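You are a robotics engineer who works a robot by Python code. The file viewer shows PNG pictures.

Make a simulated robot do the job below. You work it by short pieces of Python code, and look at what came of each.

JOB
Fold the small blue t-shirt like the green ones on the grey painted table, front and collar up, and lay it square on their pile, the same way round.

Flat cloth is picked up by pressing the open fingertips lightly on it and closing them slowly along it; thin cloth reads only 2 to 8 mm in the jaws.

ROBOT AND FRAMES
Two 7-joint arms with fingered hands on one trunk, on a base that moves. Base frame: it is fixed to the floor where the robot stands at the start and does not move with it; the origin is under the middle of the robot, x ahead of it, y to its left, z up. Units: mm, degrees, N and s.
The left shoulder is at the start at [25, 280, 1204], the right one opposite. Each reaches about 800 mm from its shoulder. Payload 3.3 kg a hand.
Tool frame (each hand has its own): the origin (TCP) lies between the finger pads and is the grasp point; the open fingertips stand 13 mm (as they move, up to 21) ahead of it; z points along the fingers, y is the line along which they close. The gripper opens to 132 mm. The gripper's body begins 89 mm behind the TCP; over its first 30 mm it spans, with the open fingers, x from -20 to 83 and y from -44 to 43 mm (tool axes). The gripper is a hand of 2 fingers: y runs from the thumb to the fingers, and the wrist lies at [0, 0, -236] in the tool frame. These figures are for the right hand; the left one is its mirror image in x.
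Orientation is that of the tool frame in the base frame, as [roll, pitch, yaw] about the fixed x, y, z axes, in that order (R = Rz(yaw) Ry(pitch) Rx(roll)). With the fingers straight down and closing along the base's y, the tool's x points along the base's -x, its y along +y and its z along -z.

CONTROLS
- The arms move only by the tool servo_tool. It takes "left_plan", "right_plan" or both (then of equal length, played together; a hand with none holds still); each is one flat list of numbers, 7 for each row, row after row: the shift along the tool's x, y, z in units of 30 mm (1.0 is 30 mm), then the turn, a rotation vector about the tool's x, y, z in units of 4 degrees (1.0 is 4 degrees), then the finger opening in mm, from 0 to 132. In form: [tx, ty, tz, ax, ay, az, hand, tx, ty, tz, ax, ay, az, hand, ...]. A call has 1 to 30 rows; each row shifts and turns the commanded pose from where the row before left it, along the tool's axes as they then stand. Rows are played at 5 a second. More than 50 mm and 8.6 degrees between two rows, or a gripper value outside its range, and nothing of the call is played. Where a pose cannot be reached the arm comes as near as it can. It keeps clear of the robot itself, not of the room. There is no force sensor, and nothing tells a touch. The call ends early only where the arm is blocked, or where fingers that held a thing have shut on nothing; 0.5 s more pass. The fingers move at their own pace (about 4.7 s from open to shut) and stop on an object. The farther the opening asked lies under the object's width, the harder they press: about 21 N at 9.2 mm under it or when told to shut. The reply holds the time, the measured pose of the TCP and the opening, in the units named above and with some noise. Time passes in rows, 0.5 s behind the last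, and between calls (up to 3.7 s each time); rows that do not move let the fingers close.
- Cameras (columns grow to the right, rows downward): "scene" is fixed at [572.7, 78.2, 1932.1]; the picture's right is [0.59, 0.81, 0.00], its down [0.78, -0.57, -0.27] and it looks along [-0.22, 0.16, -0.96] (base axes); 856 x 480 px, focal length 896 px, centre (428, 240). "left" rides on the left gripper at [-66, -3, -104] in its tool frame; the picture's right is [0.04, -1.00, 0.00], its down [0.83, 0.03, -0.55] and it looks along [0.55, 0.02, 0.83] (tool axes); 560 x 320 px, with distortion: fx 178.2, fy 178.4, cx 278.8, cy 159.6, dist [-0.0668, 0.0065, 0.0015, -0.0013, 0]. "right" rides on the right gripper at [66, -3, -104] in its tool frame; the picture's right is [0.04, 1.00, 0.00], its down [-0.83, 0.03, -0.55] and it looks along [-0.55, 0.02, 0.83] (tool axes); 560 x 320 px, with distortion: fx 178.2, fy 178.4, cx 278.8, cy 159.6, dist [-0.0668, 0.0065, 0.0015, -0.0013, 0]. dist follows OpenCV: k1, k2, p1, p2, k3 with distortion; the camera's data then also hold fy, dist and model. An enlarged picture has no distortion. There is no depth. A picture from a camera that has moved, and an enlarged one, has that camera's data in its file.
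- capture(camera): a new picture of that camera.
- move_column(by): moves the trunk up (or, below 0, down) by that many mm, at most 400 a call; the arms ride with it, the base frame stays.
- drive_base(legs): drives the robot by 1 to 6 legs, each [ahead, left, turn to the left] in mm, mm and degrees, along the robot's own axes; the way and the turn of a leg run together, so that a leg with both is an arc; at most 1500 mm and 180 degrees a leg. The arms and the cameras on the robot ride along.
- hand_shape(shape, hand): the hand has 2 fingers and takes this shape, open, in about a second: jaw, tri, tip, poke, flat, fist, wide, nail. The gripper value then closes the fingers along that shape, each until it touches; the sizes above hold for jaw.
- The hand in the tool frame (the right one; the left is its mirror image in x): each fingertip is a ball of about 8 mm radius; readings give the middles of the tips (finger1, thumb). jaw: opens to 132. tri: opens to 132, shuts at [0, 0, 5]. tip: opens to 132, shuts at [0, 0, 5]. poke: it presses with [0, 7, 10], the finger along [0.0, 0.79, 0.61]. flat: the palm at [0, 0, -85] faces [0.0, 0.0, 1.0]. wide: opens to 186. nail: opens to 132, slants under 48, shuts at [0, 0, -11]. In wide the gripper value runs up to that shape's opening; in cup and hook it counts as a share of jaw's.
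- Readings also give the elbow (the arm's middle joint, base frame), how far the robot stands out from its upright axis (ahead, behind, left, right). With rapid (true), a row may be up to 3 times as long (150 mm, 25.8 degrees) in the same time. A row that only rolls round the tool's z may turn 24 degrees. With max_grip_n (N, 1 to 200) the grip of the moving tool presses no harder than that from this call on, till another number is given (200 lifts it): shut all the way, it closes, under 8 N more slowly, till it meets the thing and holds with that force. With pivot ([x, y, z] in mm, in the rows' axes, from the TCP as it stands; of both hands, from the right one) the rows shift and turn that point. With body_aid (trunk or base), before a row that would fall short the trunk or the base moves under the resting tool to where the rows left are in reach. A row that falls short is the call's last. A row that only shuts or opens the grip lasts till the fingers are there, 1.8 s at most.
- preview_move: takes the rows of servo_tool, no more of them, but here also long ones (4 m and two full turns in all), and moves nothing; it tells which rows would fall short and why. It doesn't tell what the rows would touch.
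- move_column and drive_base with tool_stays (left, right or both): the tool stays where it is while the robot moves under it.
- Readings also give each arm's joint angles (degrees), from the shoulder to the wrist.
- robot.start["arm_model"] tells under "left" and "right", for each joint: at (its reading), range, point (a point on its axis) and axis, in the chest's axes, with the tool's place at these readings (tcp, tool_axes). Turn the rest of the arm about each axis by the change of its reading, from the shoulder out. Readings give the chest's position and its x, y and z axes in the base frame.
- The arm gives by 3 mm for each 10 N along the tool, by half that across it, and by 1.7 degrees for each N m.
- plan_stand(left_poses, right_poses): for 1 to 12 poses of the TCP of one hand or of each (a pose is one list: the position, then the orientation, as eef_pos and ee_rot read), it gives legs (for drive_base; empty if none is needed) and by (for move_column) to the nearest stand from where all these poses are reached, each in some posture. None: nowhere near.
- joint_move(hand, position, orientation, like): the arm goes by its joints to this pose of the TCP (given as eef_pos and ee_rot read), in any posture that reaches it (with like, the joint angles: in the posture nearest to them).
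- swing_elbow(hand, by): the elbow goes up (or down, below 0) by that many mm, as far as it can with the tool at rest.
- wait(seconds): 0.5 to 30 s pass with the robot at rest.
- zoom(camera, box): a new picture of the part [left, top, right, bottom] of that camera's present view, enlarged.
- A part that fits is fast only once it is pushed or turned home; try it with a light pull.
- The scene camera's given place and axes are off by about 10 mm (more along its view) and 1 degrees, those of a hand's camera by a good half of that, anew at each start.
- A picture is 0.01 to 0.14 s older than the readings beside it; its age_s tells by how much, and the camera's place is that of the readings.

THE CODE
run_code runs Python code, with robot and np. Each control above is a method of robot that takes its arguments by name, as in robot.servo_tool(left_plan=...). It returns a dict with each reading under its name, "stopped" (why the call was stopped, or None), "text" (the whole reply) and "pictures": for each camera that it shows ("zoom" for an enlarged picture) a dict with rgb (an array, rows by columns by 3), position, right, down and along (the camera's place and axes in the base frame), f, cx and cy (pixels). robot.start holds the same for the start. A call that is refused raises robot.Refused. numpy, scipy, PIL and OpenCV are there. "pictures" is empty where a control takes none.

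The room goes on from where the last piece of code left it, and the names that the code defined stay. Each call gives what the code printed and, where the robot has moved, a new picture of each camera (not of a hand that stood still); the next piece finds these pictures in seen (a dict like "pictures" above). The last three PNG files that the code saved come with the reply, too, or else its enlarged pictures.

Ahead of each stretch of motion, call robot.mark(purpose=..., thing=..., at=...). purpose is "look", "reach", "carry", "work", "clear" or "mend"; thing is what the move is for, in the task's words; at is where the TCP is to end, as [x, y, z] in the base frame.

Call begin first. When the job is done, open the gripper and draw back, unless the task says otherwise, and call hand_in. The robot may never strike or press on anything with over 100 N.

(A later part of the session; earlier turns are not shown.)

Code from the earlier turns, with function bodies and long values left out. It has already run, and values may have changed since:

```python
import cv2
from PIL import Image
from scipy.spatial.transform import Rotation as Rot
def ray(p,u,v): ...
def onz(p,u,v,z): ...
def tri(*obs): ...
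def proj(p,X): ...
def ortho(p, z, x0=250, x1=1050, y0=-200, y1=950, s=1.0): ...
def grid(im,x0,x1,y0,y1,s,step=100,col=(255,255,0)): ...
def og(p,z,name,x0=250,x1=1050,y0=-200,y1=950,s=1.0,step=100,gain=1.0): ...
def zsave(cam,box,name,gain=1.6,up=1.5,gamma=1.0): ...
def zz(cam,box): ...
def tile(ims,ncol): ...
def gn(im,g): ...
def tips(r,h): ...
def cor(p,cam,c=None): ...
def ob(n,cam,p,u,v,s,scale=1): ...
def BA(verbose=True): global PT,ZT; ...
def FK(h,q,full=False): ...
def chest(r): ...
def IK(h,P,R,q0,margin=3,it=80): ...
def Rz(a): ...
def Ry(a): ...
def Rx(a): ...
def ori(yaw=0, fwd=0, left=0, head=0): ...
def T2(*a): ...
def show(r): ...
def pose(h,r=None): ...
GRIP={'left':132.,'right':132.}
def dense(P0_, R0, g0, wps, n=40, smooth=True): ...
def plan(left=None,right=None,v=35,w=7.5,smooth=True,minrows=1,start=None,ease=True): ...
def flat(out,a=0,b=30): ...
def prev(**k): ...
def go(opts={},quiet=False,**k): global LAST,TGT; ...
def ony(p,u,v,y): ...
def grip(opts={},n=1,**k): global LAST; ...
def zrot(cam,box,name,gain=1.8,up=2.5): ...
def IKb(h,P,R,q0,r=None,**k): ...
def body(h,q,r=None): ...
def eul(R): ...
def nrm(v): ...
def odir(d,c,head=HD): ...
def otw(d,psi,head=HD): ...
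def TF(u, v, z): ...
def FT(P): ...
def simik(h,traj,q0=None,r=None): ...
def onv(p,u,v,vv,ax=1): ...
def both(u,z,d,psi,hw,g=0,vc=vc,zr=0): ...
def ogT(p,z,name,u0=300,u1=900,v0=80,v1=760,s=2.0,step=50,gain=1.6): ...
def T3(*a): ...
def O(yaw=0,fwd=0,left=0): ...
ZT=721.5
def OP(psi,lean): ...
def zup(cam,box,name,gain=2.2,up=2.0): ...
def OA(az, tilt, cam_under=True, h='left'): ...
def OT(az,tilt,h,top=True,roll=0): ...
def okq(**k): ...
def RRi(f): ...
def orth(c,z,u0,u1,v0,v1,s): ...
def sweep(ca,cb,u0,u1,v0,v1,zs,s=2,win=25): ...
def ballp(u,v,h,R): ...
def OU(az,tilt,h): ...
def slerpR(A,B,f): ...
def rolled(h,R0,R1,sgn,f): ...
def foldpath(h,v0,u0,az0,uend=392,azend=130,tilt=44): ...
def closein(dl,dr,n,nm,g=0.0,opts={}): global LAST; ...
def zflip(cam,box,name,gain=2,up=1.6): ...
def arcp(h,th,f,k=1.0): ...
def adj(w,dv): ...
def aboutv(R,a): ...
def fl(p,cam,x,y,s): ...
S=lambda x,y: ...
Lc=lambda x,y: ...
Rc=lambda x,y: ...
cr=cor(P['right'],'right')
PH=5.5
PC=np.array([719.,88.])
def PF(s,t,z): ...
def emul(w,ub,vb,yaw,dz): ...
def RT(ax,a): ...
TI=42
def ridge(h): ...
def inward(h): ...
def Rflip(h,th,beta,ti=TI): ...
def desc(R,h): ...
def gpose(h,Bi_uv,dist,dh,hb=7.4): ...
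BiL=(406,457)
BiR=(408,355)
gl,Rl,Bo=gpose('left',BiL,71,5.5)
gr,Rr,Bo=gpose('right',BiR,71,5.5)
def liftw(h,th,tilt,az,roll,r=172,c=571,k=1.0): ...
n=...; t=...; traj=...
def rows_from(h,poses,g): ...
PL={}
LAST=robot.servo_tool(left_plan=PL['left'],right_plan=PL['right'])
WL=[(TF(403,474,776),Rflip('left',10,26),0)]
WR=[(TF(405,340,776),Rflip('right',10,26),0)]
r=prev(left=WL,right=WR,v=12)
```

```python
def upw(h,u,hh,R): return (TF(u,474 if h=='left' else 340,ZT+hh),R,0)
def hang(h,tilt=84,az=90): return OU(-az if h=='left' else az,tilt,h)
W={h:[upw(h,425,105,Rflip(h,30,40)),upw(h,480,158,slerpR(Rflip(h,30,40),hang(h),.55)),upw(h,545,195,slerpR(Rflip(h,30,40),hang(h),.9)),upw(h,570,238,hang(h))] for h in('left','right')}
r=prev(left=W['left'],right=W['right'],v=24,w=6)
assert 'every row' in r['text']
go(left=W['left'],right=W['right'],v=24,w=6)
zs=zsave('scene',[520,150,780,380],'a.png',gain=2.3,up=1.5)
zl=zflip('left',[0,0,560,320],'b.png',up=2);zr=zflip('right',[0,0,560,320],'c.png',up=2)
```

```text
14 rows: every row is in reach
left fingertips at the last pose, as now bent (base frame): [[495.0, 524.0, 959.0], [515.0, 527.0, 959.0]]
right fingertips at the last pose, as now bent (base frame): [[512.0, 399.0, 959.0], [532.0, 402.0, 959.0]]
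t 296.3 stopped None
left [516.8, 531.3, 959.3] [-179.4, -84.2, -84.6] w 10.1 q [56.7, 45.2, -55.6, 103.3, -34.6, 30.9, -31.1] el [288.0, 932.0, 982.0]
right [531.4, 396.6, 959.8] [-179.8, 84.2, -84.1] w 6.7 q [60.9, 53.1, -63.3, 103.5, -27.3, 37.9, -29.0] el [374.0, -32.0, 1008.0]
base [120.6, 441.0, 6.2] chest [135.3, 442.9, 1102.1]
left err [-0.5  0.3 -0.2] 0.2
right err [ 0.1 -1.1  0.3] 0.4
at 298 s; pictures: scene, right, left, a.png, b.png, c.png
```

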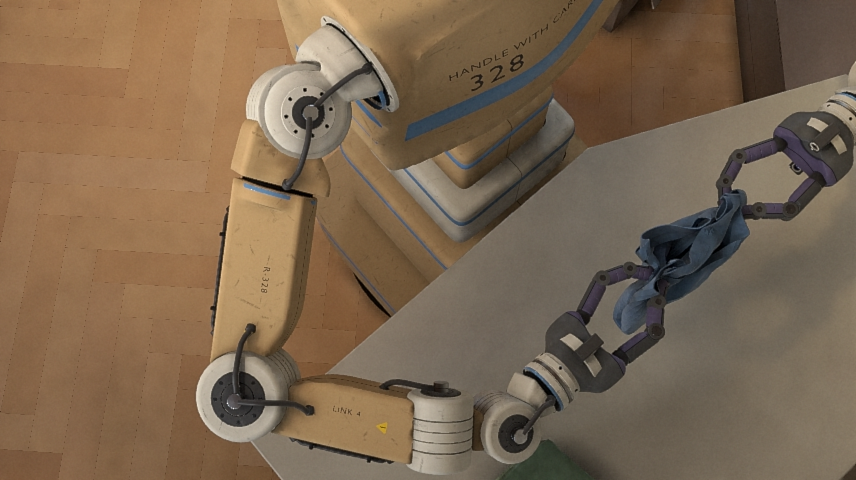

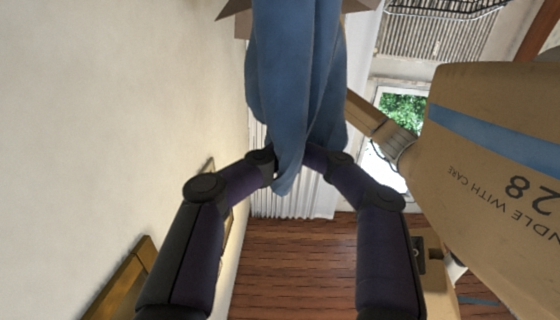

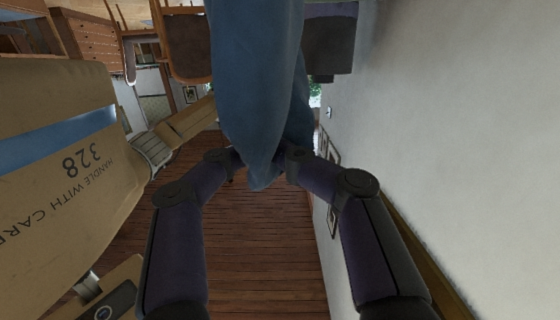

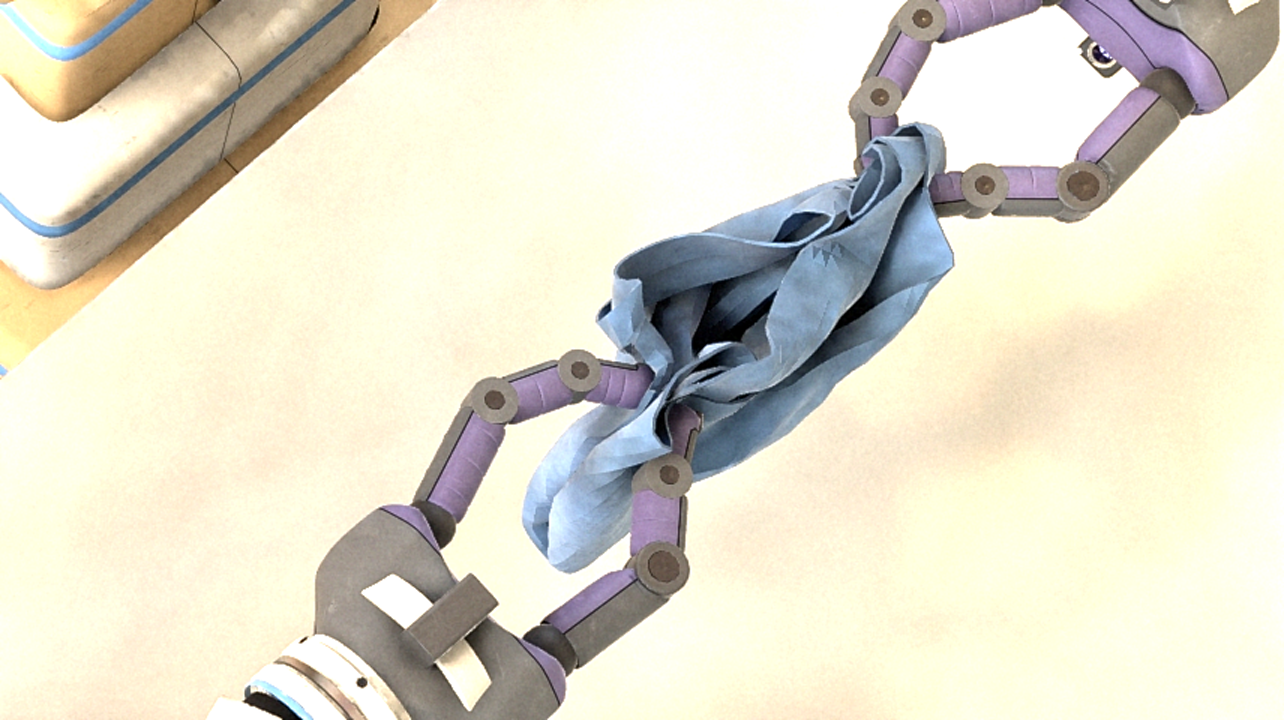

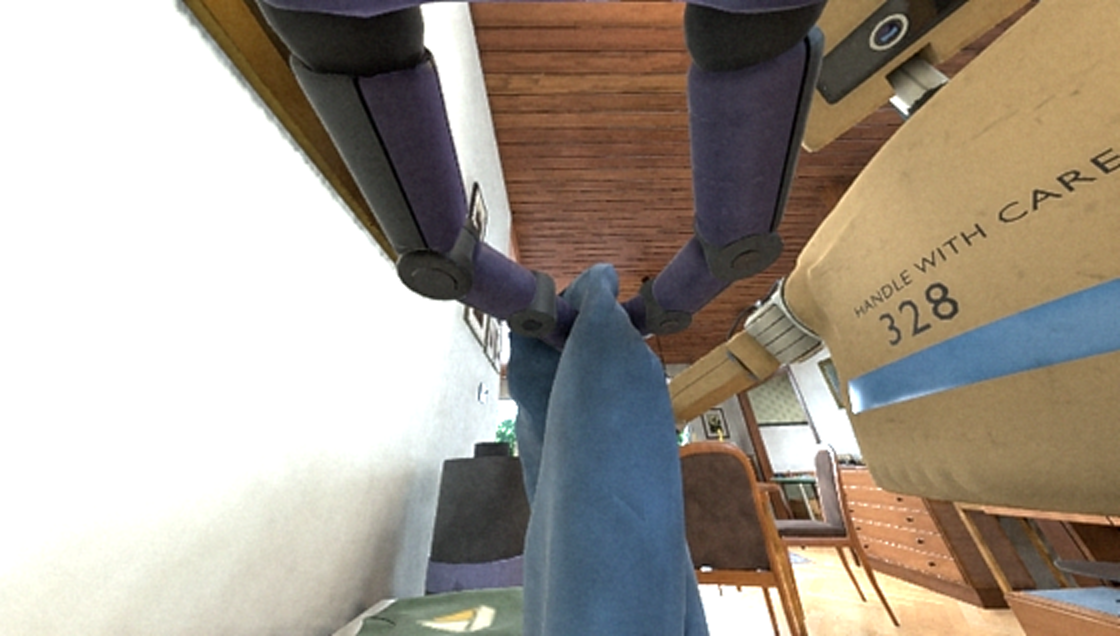

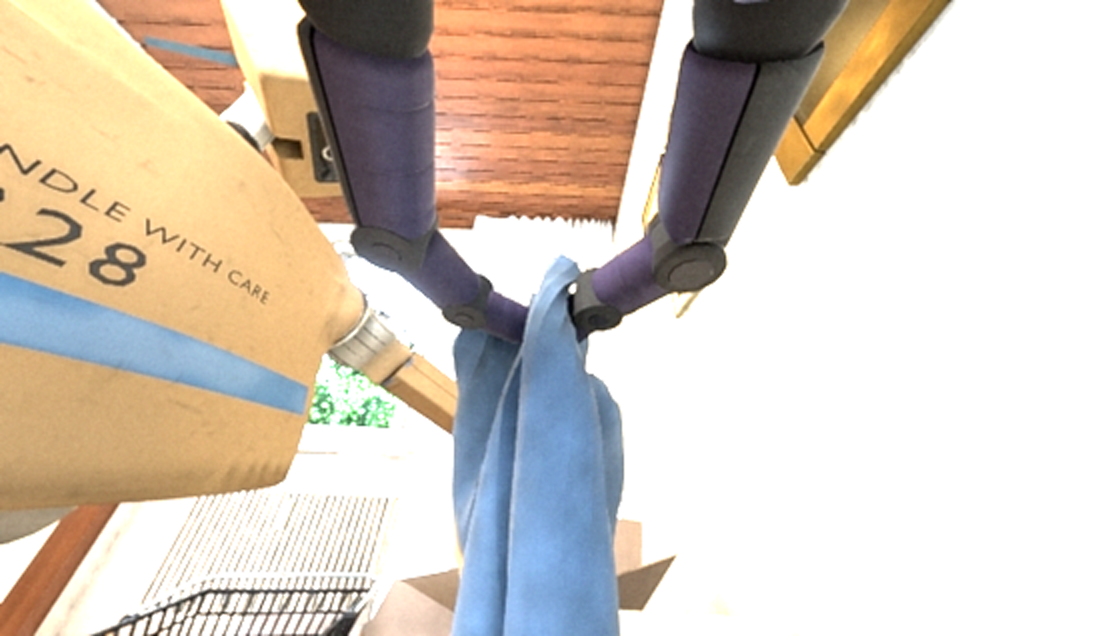

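```python
zs=zsave('scene',[620,180,760,320],'a.png',gain=2.0,up=1.9)
zr=zflip('right',[240,100,380,200],'b.png',up=2,gain=2.2);zl=zflip('left',[200,100,340,200],'c.png',up=2,gain=2.6)
```

```text
at 298 s; pictures: a.png, b.png, c.png
```

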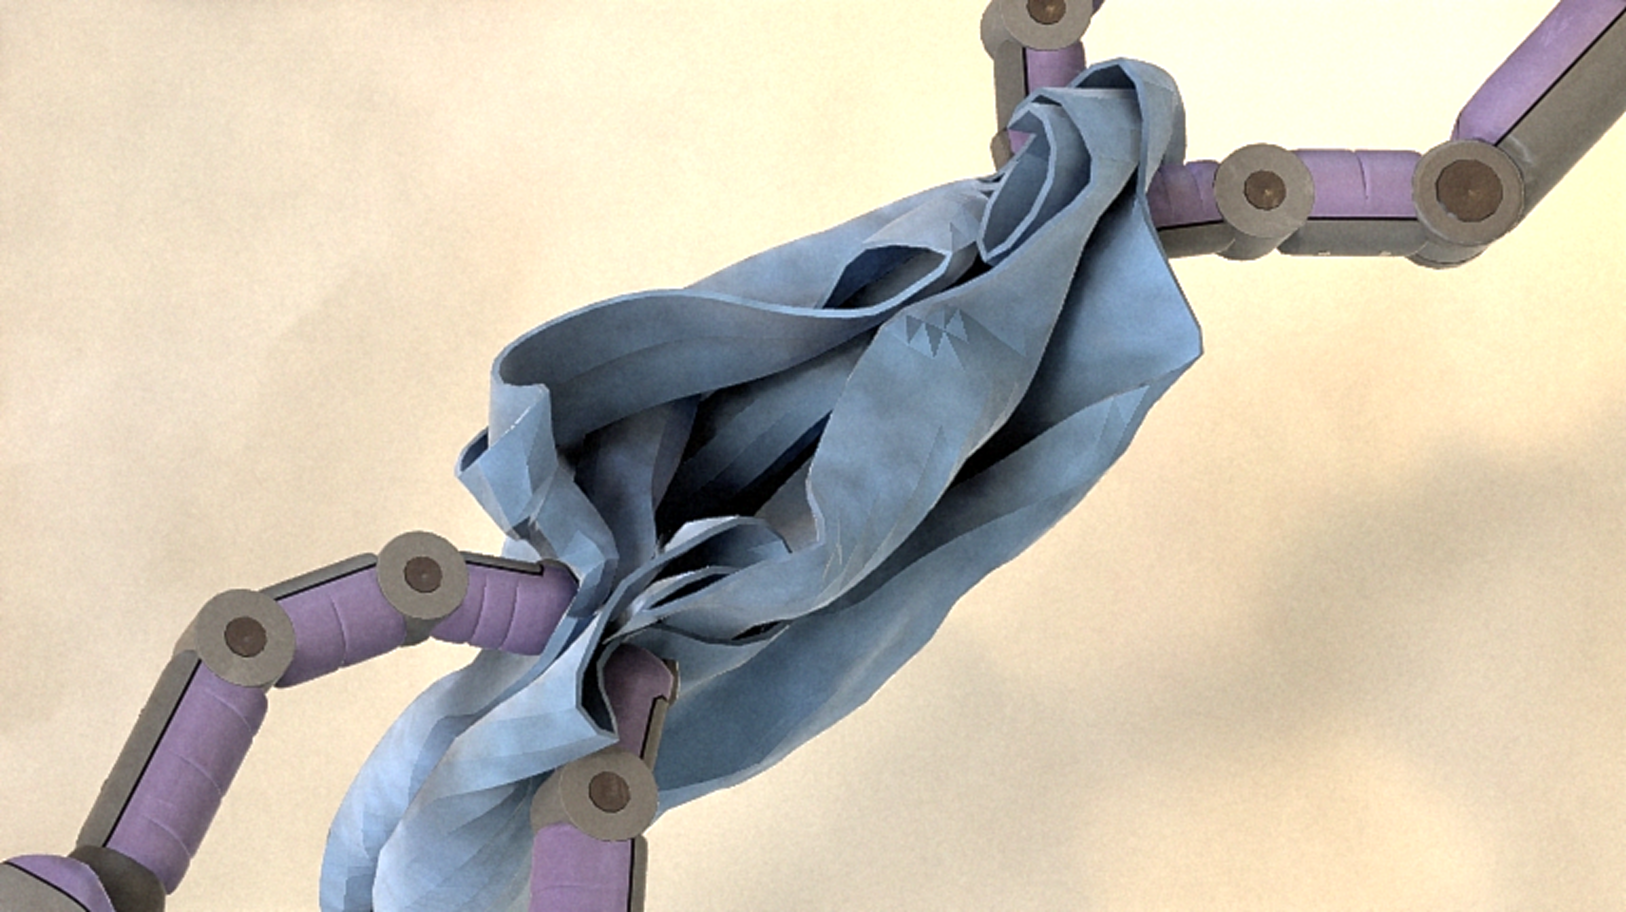

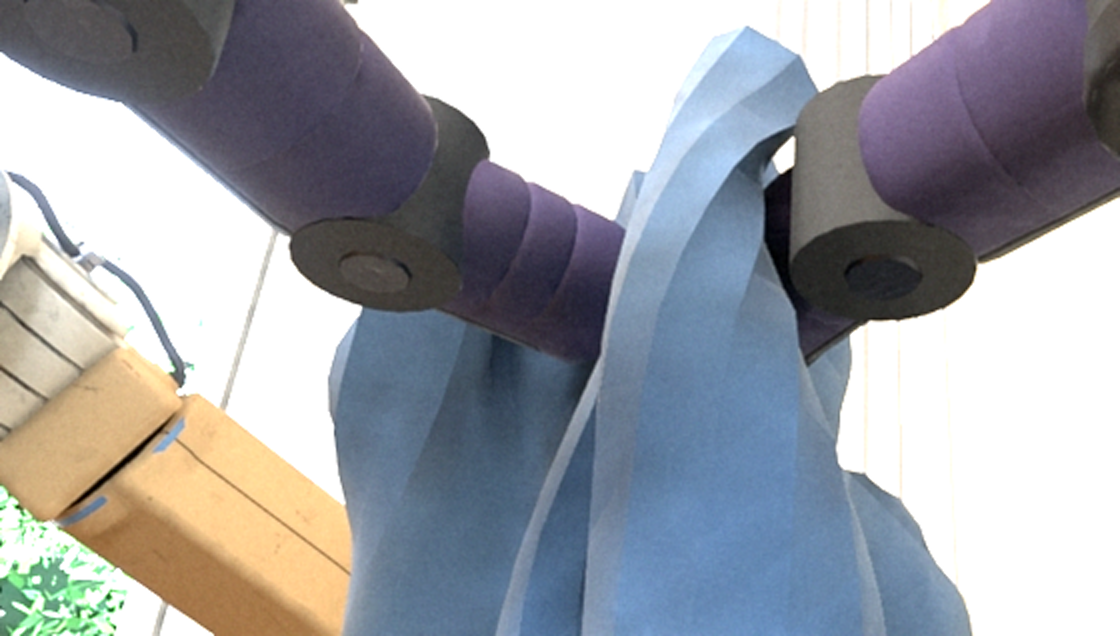

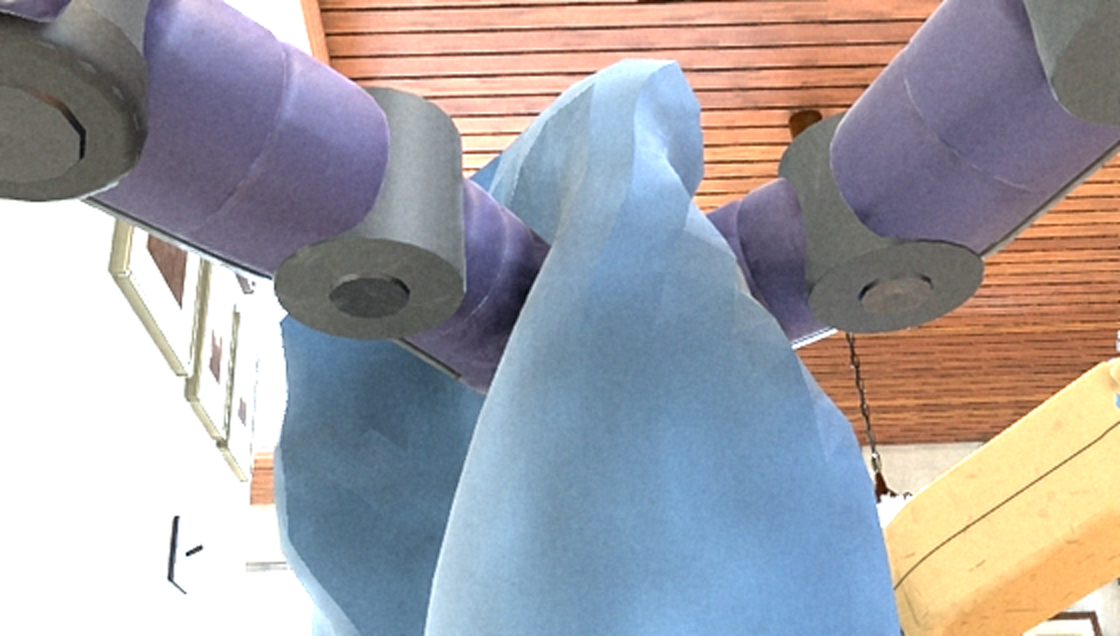

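```python
from scipy.optimize import least_squares
zl=zz('left',[230,0,400,110]);cz=cor(zl,'left')
Image.fromarray(cv2.resize(gn(zl['rgb'],2.2),None,fx=2,fy=2)).save('a.png')
def RF(h,th,beta,ti=TI): return Rz(PH)@Rflip(h,th,beta,ti)
ZP=753
LAY=[(-101,206,118,112),(-99,186,120,114),(-70,177,126,119),(-27,160,136,126),(21,124,150,136),(58,76,166,146),(76,40,176,152),(82,20,180,155)]
for s,hh,th,b in LAY:
    o=[]
    for h,t in(('left',76),('right',-76)):
        R=RF(h,th,b);p=PF(s,t,ZP+hh);cam=p+R@np.array([-83 if h=='left' else 83,0,-104]);wr=p-236*R[:,2]
        o.append('%s wrist %s cam %s'%(desc(R,h)[:17],FT(wr).round(0),FT(cam).round(0)))
    print(s,hh,' | '.join(o))
```

```text
-101 206 az -64 tilt 94 y  wrist [506. 365. 941.] cam [548. 231. 871.] | az 75 tilt 94 y [ wrist [ 563. -224.  941.] cam [578. -85. 871.]
-99 186 az -62 tilt 93 y  wrist [503. 362. 926.] cam [546. 231. 854.] | az 73 tilt 93 y [ wrist [ 559. -222.  926.] cam [576. -85. 854.]
-70 177 az -58 tilt 90 y  wrist [518. 358. 931.] cam [565. 232. 852.] | az 69 tilt 90 y [ wrist [ 573. -215.  931.] cam [595. -83. 852.]
-27 160 az -54 tilt 83 y  wrist [547. 351. 941.] cam [593. 234. 849.] | az 65 tilt 83 y [ wrist [ 600. -202.  941.] cam [623. -79. 849.]
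21 124 az -50 tilt 72 y  wrist [587. 337. 948.] cam [626. 234. 838.] | az 61 tilt 72 y [ wrist [ 637. -182.  948.] cam [656. -74. 838.]
58 76 az -48 tilt 59 y  wrist [634. 321. 949.] cam [654. 235. 820.] | az 59 tilt 59 y [ wrist [ 680. -157.  949.] cam [683. -68. 820.]
76 40 az -49 tilt 51 y  wrist [667. 310. 941.] cam [671. 235. 805.] | az 60 tilt 51 y [ wrist [ 711. -140.  941.] cam [700. -65. 805.]
82 20 az -50 tilt 48 y  wrist [680. 304. 932.] cam [678. 234. 793.] | az 61 tilt 48 y [ wrist [ 722. -132.  932.] cam [706. -64. 793.]
at 298 s; pictures: a.png
```

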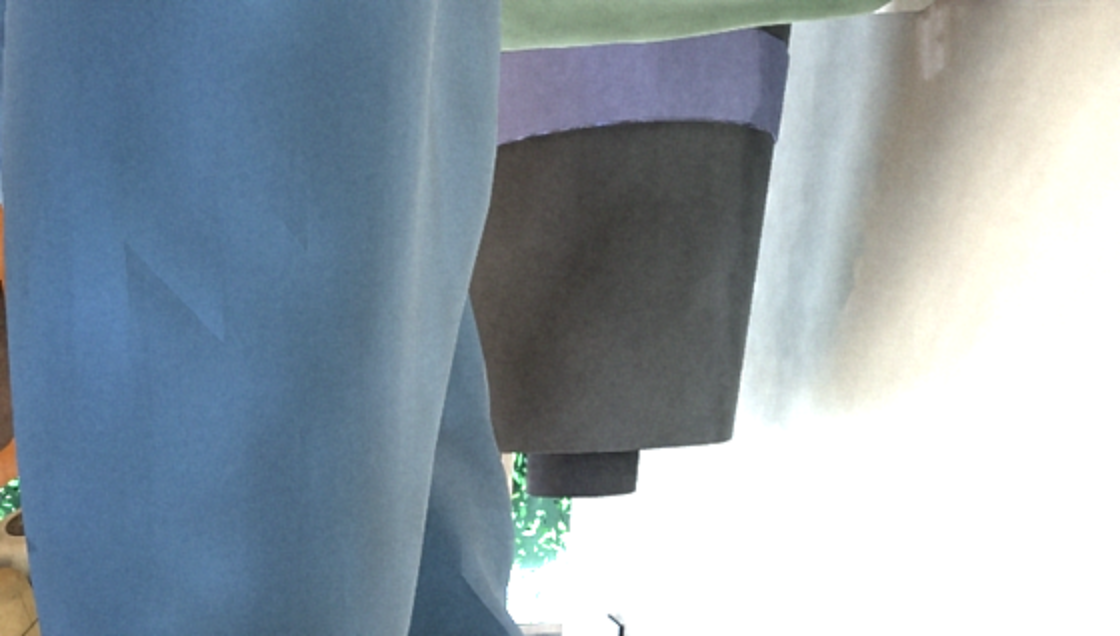

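```python
x,e=tri((cz,582/2,495/2),(cr,201,297));print('core top',FT(x).round(0),e)
o=np.array(cz['position']);d=np.linalg.norm(x-o);print('radius',147/2/cz['f']*((x-o)@np.array(cz['along'])))
for nm,px in(('rim',(732,440)),('band',(775,135)),('bandmid',(630,122))):
    oo,dd=ray(cz,px[0]/2,px[1]/2);q=FT(oo);w=FT(dd);print(nm,(q+w*(FT(x)[1]-q[1])/w[1]).round(0))
def RO(h,az,tilt,roll):
    s=1 if h=='left' else -1
    return OU(-s*az+PH,tilt,h)@Rz(s*roll)
print(desc(RO('left',35,46,20),'left'),desc(RO('right',35,46,20),'right'))
```

```text
core top [ 746. -209.  968.] [11.5, 11.5]
radius 117.77108983291873
rim [ 834. -209.  906.]
band [ 834. -209.  730.]
bandmid [ 729. -209.  748.]
az -29 tilt 46 y [-0.67 -0.7  -0.25] camz -0.68 az 40 tilt 46 y [-0.79  0.56 -0.25] camz -0.68
at 298 s; pictures: none, as the robot has not moved
```

```python
robot.mark(purpose='carry',thing='folded blue t-shirt to the green pile',at=[float(x) for x in TF(570,120,960)])
LAST=robot.drive_base(legs=[[0,-220,0]]);show(LAST)
print(FT(np.r_[LAST['robot x, y, heading'][:2],0]),FT(pose('left')[0]),FT(pose('right')[0]))
for k in('left','right','scene'): robot.capture(camera=k)
zs=zsave('scene',[400,280,720,480],'a.png',gain=2.0,up=1.5)
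```

```text
t 300.0 stopped None
left [540.0, 309.4, 958.9] [-179.6, -84.0, -84.5] w 10.1 q [56.8, 45.1, -55.7, 103.4, -34.7, 30.8, -31.2] el [312.0, 711.0, 982.0]
right [554.5, 175.3, 959.5] [-179.5, 84.3, -83.8] w 6.7 q [60.8, 53.1, -63.4, 103.4, -27.3, 37.9, -29.1] el [396.0, -253.0, 1007.0]
base [140.5, 220.5, 5.8] chest [158.7, 222.0, 1102.1]
[162.8 204.6   0. ] [569.4 251.3 958.9] [569.8 116.4 959.5]
at 300 s; pictures: scene, right, left, a.png
```

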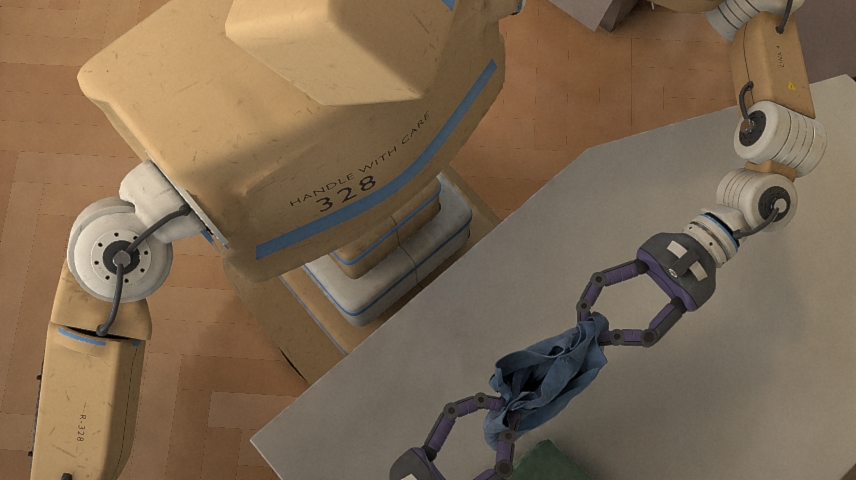

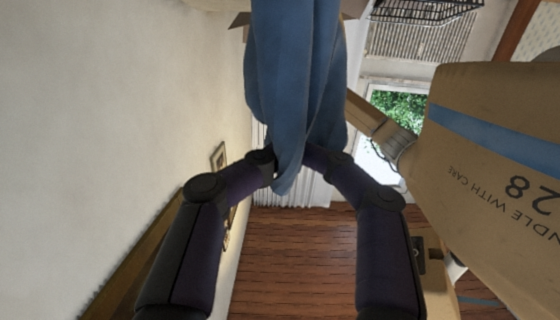

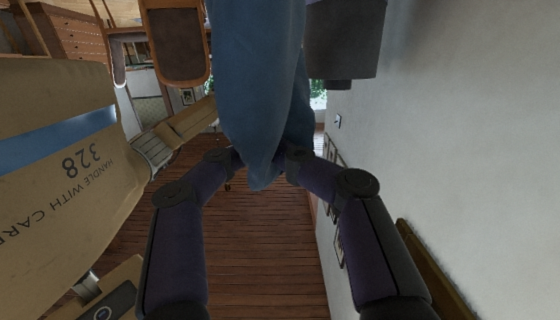

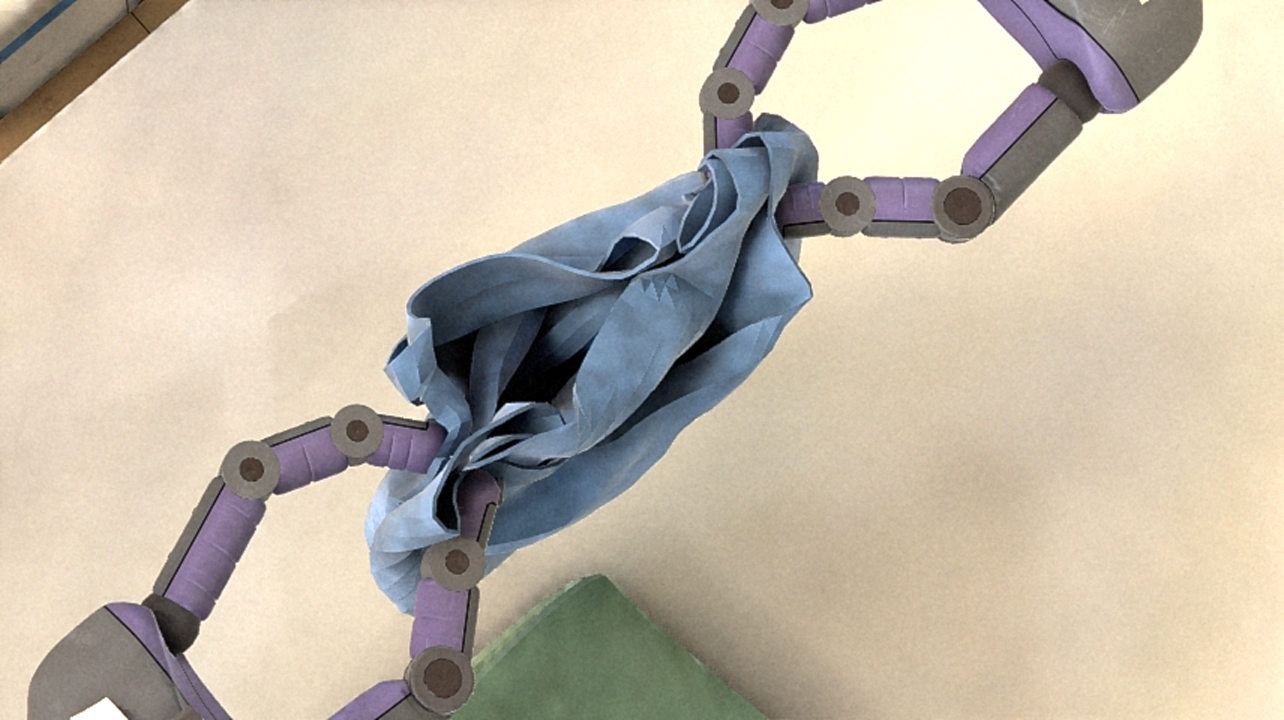

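```python
zA=zz('scene',[520,150,780,380]);cA=cor(zA,'scene');cB=cor(zs,'scene')
shift=np.array([554.5,175.3,959.5])-np.array([531.4,396.6,959.8])
cA=dict(cA);cA['position']=np.array(cA['position'])+shift
for nm,a,b in(('hemcorner',(953,265),(811,295)),('botR',(566,572),(408,613)),('botR2',(524,515),(366,520))):
    x,e=tri((cA,a[0]/1.5,a[1]/1.5),(cB,b[0]/1.5,b[1]/1.5));print(nm,FT(x).round(0),np.round(e,1))
zl2=zz('left',[260,0,430,110]);Image.fromarray(cv2.resize(gn(zl2['rgb'],2.2),None,fx=2,fy=2)).save('a.png')
print(FT(onz(cB,604/1.5,575/1.5,752)).round(1),FT(onz(cB,768/1.5,719/1.5,752)).round(1),FT(onz(cB,470/1.5,668/1.5,745)).round(1))
```

```text
hemcorner [593. 240. 960.] [0.4 0.4]
botR [583.  96. 814.] [0.1 0.1]
botR2 [552. 108. 781.] [2.2 2.2]
[619.  162.8 752. ] [693.7 172.8 752. ] [611.8 105.  745. ]
at 300 s; pictures: a.png
```

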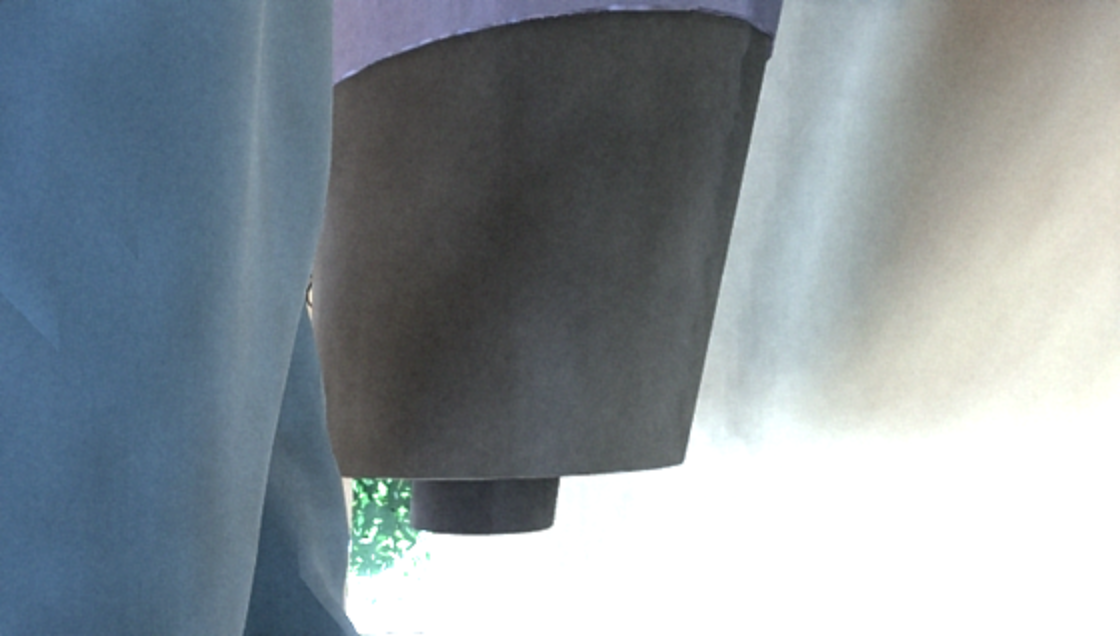

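```python
cz2=cor(zl2,'left');x,e=tri((cz,582/2,494/2),(cz2,484/2,531/2));CORE=FT(x);print('core',CORE.round(0),np.round(e,1),'r',(684-486)/2/cz2['f']*((x-cz2['position'])@cz2['along']))
def bestroll(h,az,tilt,Rid,cap):
    s=1 if h=='left' else -1;R0=OU(az,tilt,h)
    rs=np.arange(-cap,cap+1,1.);d=[Rot.from_matrix((R0@Rz(s*r)).T@Rid).magnitude() for r in rs];i=int(np.argmin(d))
    return R0@Rz(s*rs[i]),rs[i],np.degrees(d[i])
# s, height over pile, theta, beta, |az| left, |az| right, tilt
LAY=[(-102,204,100,100,58,58,76),(-100,184,104,103,55,55,74),(-70,176,116,112,50,50,72),(-27,159,132,124,44,43,66),(21,124,148,136,38,35,58),(58,76,165,146,33,29,51),(76,42,175,152,31,27,48),(82,22,180,155,30,26,47)]
HW=75
WLs=[];WRs=[]
for s,hh,th,b,al,ar,ti in LAY:
    o=''
    for h,t,az,Wl in(('left',HW,-al,WLs),('right',-HW,ar,WRs)):
        R,ro,dev=bestroll(h,az,ti,RF(h,th,b),22)
        p=PF(s,t,ZP+hh)-5*R[:,2];Wl.append((p,R,0))
        cam=FT(p+R@np.array([-83 if h=='left' else 83,0,-104]));wr=FT(p-236*R[:,2])
        o+=' | roll %.0f dev %.0f wr %s cam %s'%(ro,dev,wr.round(0),cam.round(0))
    print(s,hh,o,'dist',np.hypot(*(wr-CORE)[:2]).round(0))
n,t,traj=okq(left=WLs,right=WRs,v=22,w=6);print(n,t)
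for h in('left','right'): print(simik(h,traj[h]).round(0)[[5,n//2,-1]])
```

```text
core [ 769. -295.  987.] [0.8 0.8] r 138.10465436625412
-102 204  | roll -5 dev 30 wr [ 486.  351. 1015.] cam [538. 256. 903.] | roll -4 dev 37 wr [ 501. -195. 1015.] cam [ 553. -100.  903.] dist 287.0
-100 184  | roll -6 dev 31 wr [ 479.  343. 1003.] cam [532. 253. 888.] | roll -6 dev 38 wr [ 494. -186. 1003.] cam [546. -96. 888.] dist 296.0
-70 176  | roll -12 dev 27 wr [ 495.  332. 1004.] cam [546. 244. 886.] | roll -11 dev 34 wr [ 509. -169. 1004.] cam [562. -82. 885.] dist 289.0
-27 159  | roll -18 dev 22 wr [ 527.  313. 1010.] cam [572. 233. 884.] | roll -15 dev 30 wr [ 538. -139. 1010.] cam [588. -64. 883.] dist 279.0
21 124  | roll -20 dev 19 wr [ 572.  290. 1005.] cam [610. 225. 869.] | roll -14 dev 28 wr [ 580. -102. 1005.] cam [625. -46. 866.] dist 271.0
58 76  | roll -22 dev 15 wr [612. 270. 981.] cam [641. 215. 838.] | roll -13 dev 26 wr [620. -72. 981.] cam [656. -30. 835.] dist 268.0
76 42  | roll -22 dev 14 wr [634. 262. 956.] cam [658. 212. 811.] | roll -12 dev 25 wr [642. -61. 956.] cam [673. -25. 808.] dist 266.0
82 22  | roll -21 dev 14 wr [641. 259. 939.] cam [664. 211. 793.] | roll -11 dev 25 wr [649. -56. 939.] cam [679. -24. 790.] dist 267.0
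21 every row is in reach
[[ 55.  35. -56. 113. -30.  -6. -21.   0.]
 [ 54.  24. -59. 115. -27. -41.  -9.   0.]
 [ 66.  -3. -62.  50. -32. -36.  -2.   0.]]
[[ 55.  67. -58. 108. -22.  29. -20.   0.]
 [ 53.  69. -57. 117. -20.   1.  -5.   0.]
 [ 68.  30. -69.  70. -38. -23.  -0.   1.]]
at 300 s; pictures: scene
```

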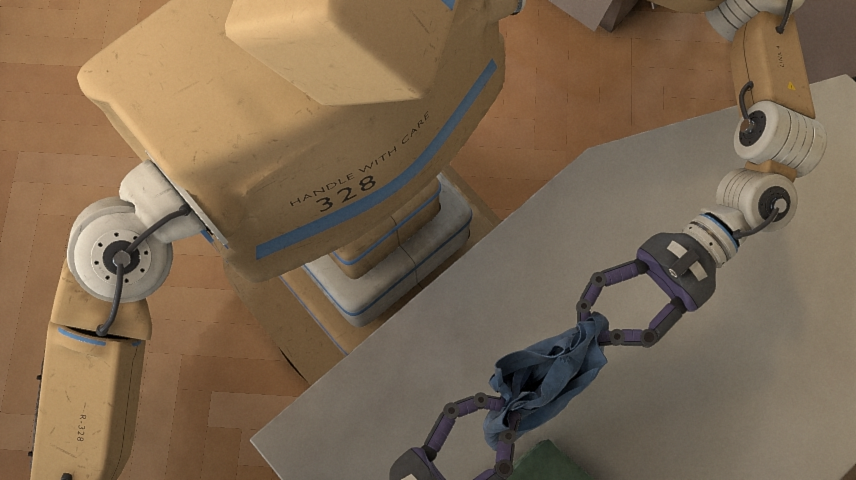

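```python
LAY=[(-102,204,100,100,60,68,77),(-100,184,104,103,56,64,75),(-70,176,116,112,51,58,72),(-27,159,132,124,44,51,66),(21,124,148,136,38,43,58),(58,76,165,146,33,37,51),(76,42,175,152,31,35,48),(82,22,180,155,30,34,47)]
def mk(LAY,HW=75,t0=0):
    WLs=[];WRs=[]
    for s,hh,th,b,al,ar,ti in LAY:
        for h,t,az,Wl in(('left',HW+t0,-al,WLs),('right',-HW+t0,ar,WRs)):
            R,ro,dev=bestroll(h,az,ti,RF(h,th,b),22)
            Wl.append((PF(s,t,ZP+hh)-5*R[:,2],R,0))
    return WLs,WRs
WLs,WRs=mk(LAY)
n,t,traj=okq(left=WLs,right=WRs,v=22,w=6);print(n,t)
assert 'every row' in t
robot.mark(purpose='carry',thing='folded blue t-shirt onto the green pile',at=[float(x) for x in WRs[-1][0]])
go(left=WLs[:1],right=WRs[:1],v=18,w=5)
zs=zsave('scene',[420,360,640,480],'a.png',gain=2.0,up=1.5)
zl=zflip('left',[0,0,560,320],'b.png',up=2);zr=zflip('right',[0,0,560,320],'c.png',up=2)
```

```text
21 every row is in reach
t 302.3 stopped None
left [588.1, 218.9, 958.9] [158.8, -76.0, -32.1] w 10.1 q [54.5, 28.0, -57.8, 119.2, -28.5, -30.0, -15.2] el [350.0, 641.0, 945.0]
right [620.2, 64.1, 958.4] [159.5, 76.0, -127.1] w 6.7 q [56.0, 70.2, -56.3, 107.7, -24.1, 28.9, -17.0] el [336.0, -308.0, 1041.0]
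base [140.5, 220.7, 5.8] chest [158.5, 221.4, 1102.1]
left err [ 0.  -0.9  0.8] 0.2
right err [ 0.7 -0.1  0.3] 0.1
at 304 s; pictures: scene, right, left, a.png, b.png, c.png
```

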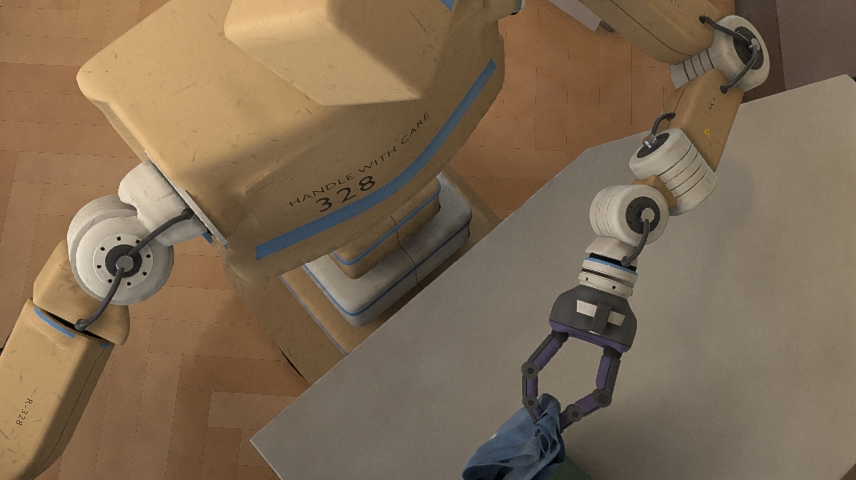

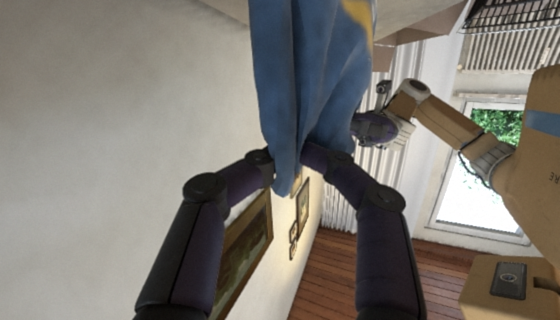

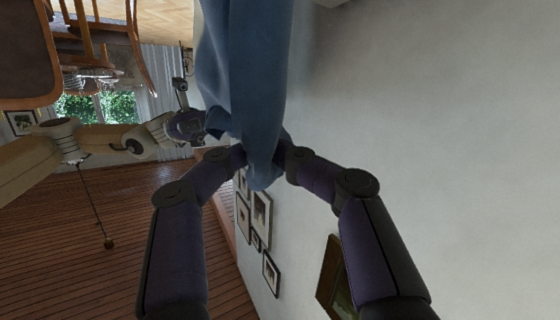

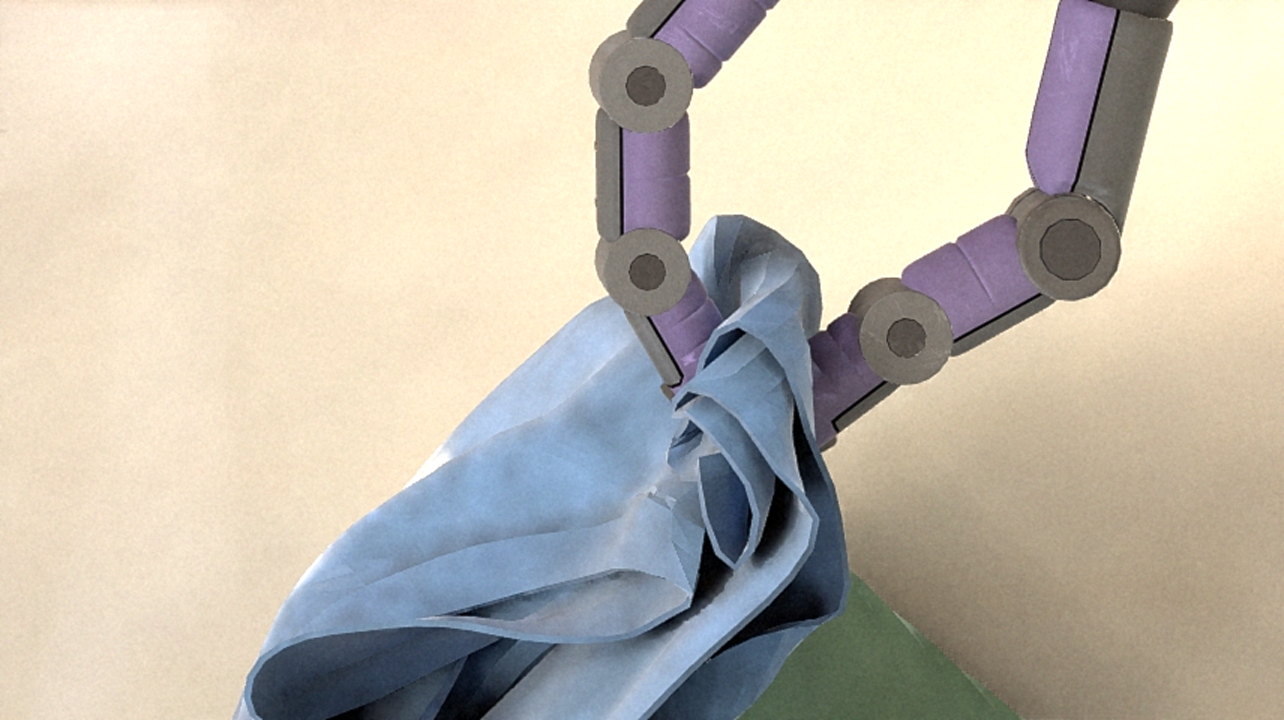

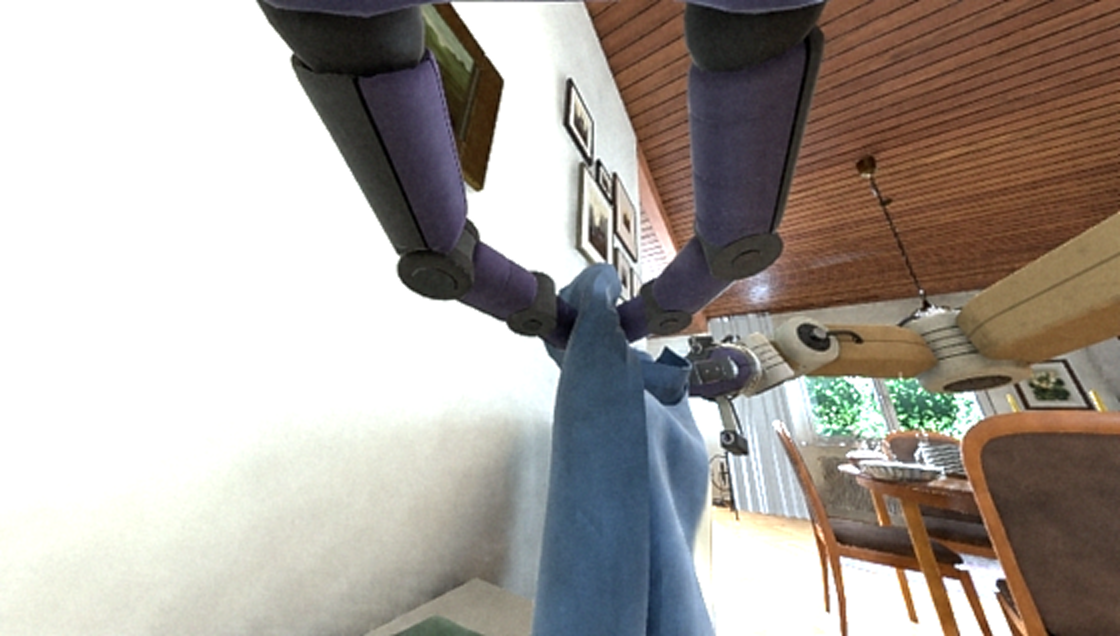

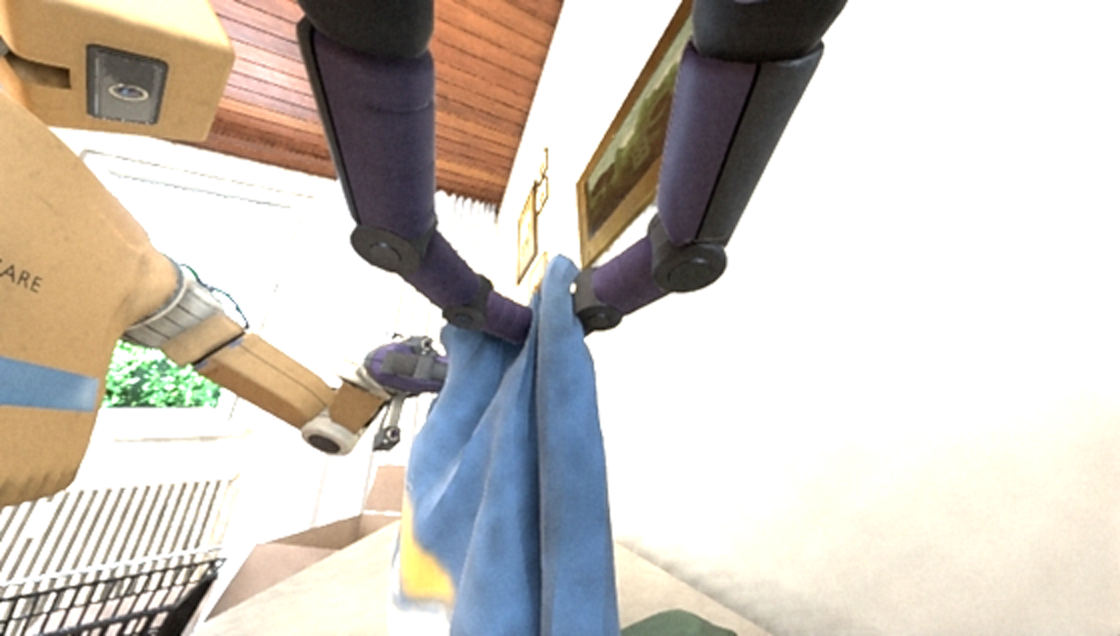

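```python
c=cor(zs,'scene')
def PC_(P):
    q=FT(P);h=np.radians(PH);d=q[:2]-PC;return np.array([d[0]*np.cos(h)+d[1]*np.sin(h),-d[0]*np.sin(h)+d[1]*np.cos(h),q[2]-ZP])
for nm,px in(('tipL',(730,215)),('farL',(818,285)),('nearL',(605,298)),('near2',(420,475)),('near3',(300,580))):
    print(nm,[PC_(onz(c,px[0]/1.5,px[1]/1.5,z)).round(0) for z in(780,810,850)])
print(PC_(TF(619,163,752)).round(0),[PC_(t).round(0) for h in('left','right') for t in tips(LAST,h)])
```

```text
tipL [array([-136.,  120.,   27.]), array([-136.,  115.,   57.]), array([-137.,  109.,   97.])]
farL [array([-112.,  122.,   27.]), array([-113.,  117.,   57.]), array([-114.,  111.,   97.])]
nearL [array([-144.,   88.,   27.]), array([-144.,   84.,   57.]), array([-144.,   78.,   97.])]
near2 [array([-148.,   32.,   27.]), array([-147.,   29.,   57.]), array([-147.,   26.,   97.])]
near3 [array([-151.,   -2.,   27.]), array([-151.,   -4.,   57.]), array([-151.,   -6.,   97.])]
[-92.  84.  -1.] [array([-123.,   66.,  207.]), array([-104.,   75.,  206.]), array([-119.,  -67.,  205.]), array([-101.,  -76.,  204.])]
at 304 s; pictures: none, as the robot has not moved
```

```python
OFF={h:pose(h)[1].T@(np.mean(tips(LAST,h),0)-pose(h)[0]) for h in('left','right')};print(OFF)
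def mk(LAY,HW=71.5,t0=0):
    WLs=[];WRs=[]
    for s,hh,th,b,al,ar,ti in LAY:
        for h,t,az,Wl in(('left',HW+t0,-al,WLs),('right',-HW+t0,ar,WRs)):
            R,ro,dev=bestroll(h,az,ti,RF(h,th,b),22)
            Wl.append((PF(s,t,ZP+hh)-R@OFF[h],R,0))
    return WLs,WRs
LAY=[(-102,200,102,102,58,66,76),(-97,183,106,104,56,64,75),(-70,174,116,112,51,58,72),(-28,157,132,124,44,51,66),(19,122,148,136,38,43,58),(54,76,165,146,33,37,51),(72,42,175,152,31,35,48),(79,22,180,155,30,34,47)]
WLs,WRs=mk(LAY)
n,t,traj=okq(left=WLs,right=WRs,v=16,w=6);print(n,t)
assert 'every row' in t
go(left=WLs[:2],right=WRs[:2],v=9,w=5,quiet=True)
go(left=WLs[2:6],right=WRs[2:6],v=18,w=5)
zs=zsave('scene',[480,390,660,480],'a.png',gain=2.0,up=1.4)
zl=zflip('left',[100,0,560,230],'b.png',up=2);zr=zflip('right',[0,0,460,230],'c.png',up=2)
```

```text
{'left': array([ 0.4 , 11.75,  3.25]), 'right': array([0.7 , 9.25, 4.2 ])}
19 every row is in reach
t 309.2 stopped None
left [744.5, 254.7, 827.8] [155.1, -46.3, 5.5] w 8.7 q [62.5, 4.9, -57.1, 71.8, -38.1, -44.6, 2.7] el [402.0, 531.0, 966.0]
right [776.4, 93.2, 829.4] [159.0, 47.6, -164.5] w 6.1 q [69.3, 39.7, -65.9, 81.4, -42.1, -13.4, 3.6] el [444.0, -196.0, 1015.0]
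base [140.5, 220.7, 5.8] chest [159.6, 221.5, 1102.5]
left err [ 0.  -0.9  0.5] 0.3
right err [ 0.6 -0.4 -0.5] 0.1
at 311 s; pictures: scene, right, left, a.png, b.png, c.png
```

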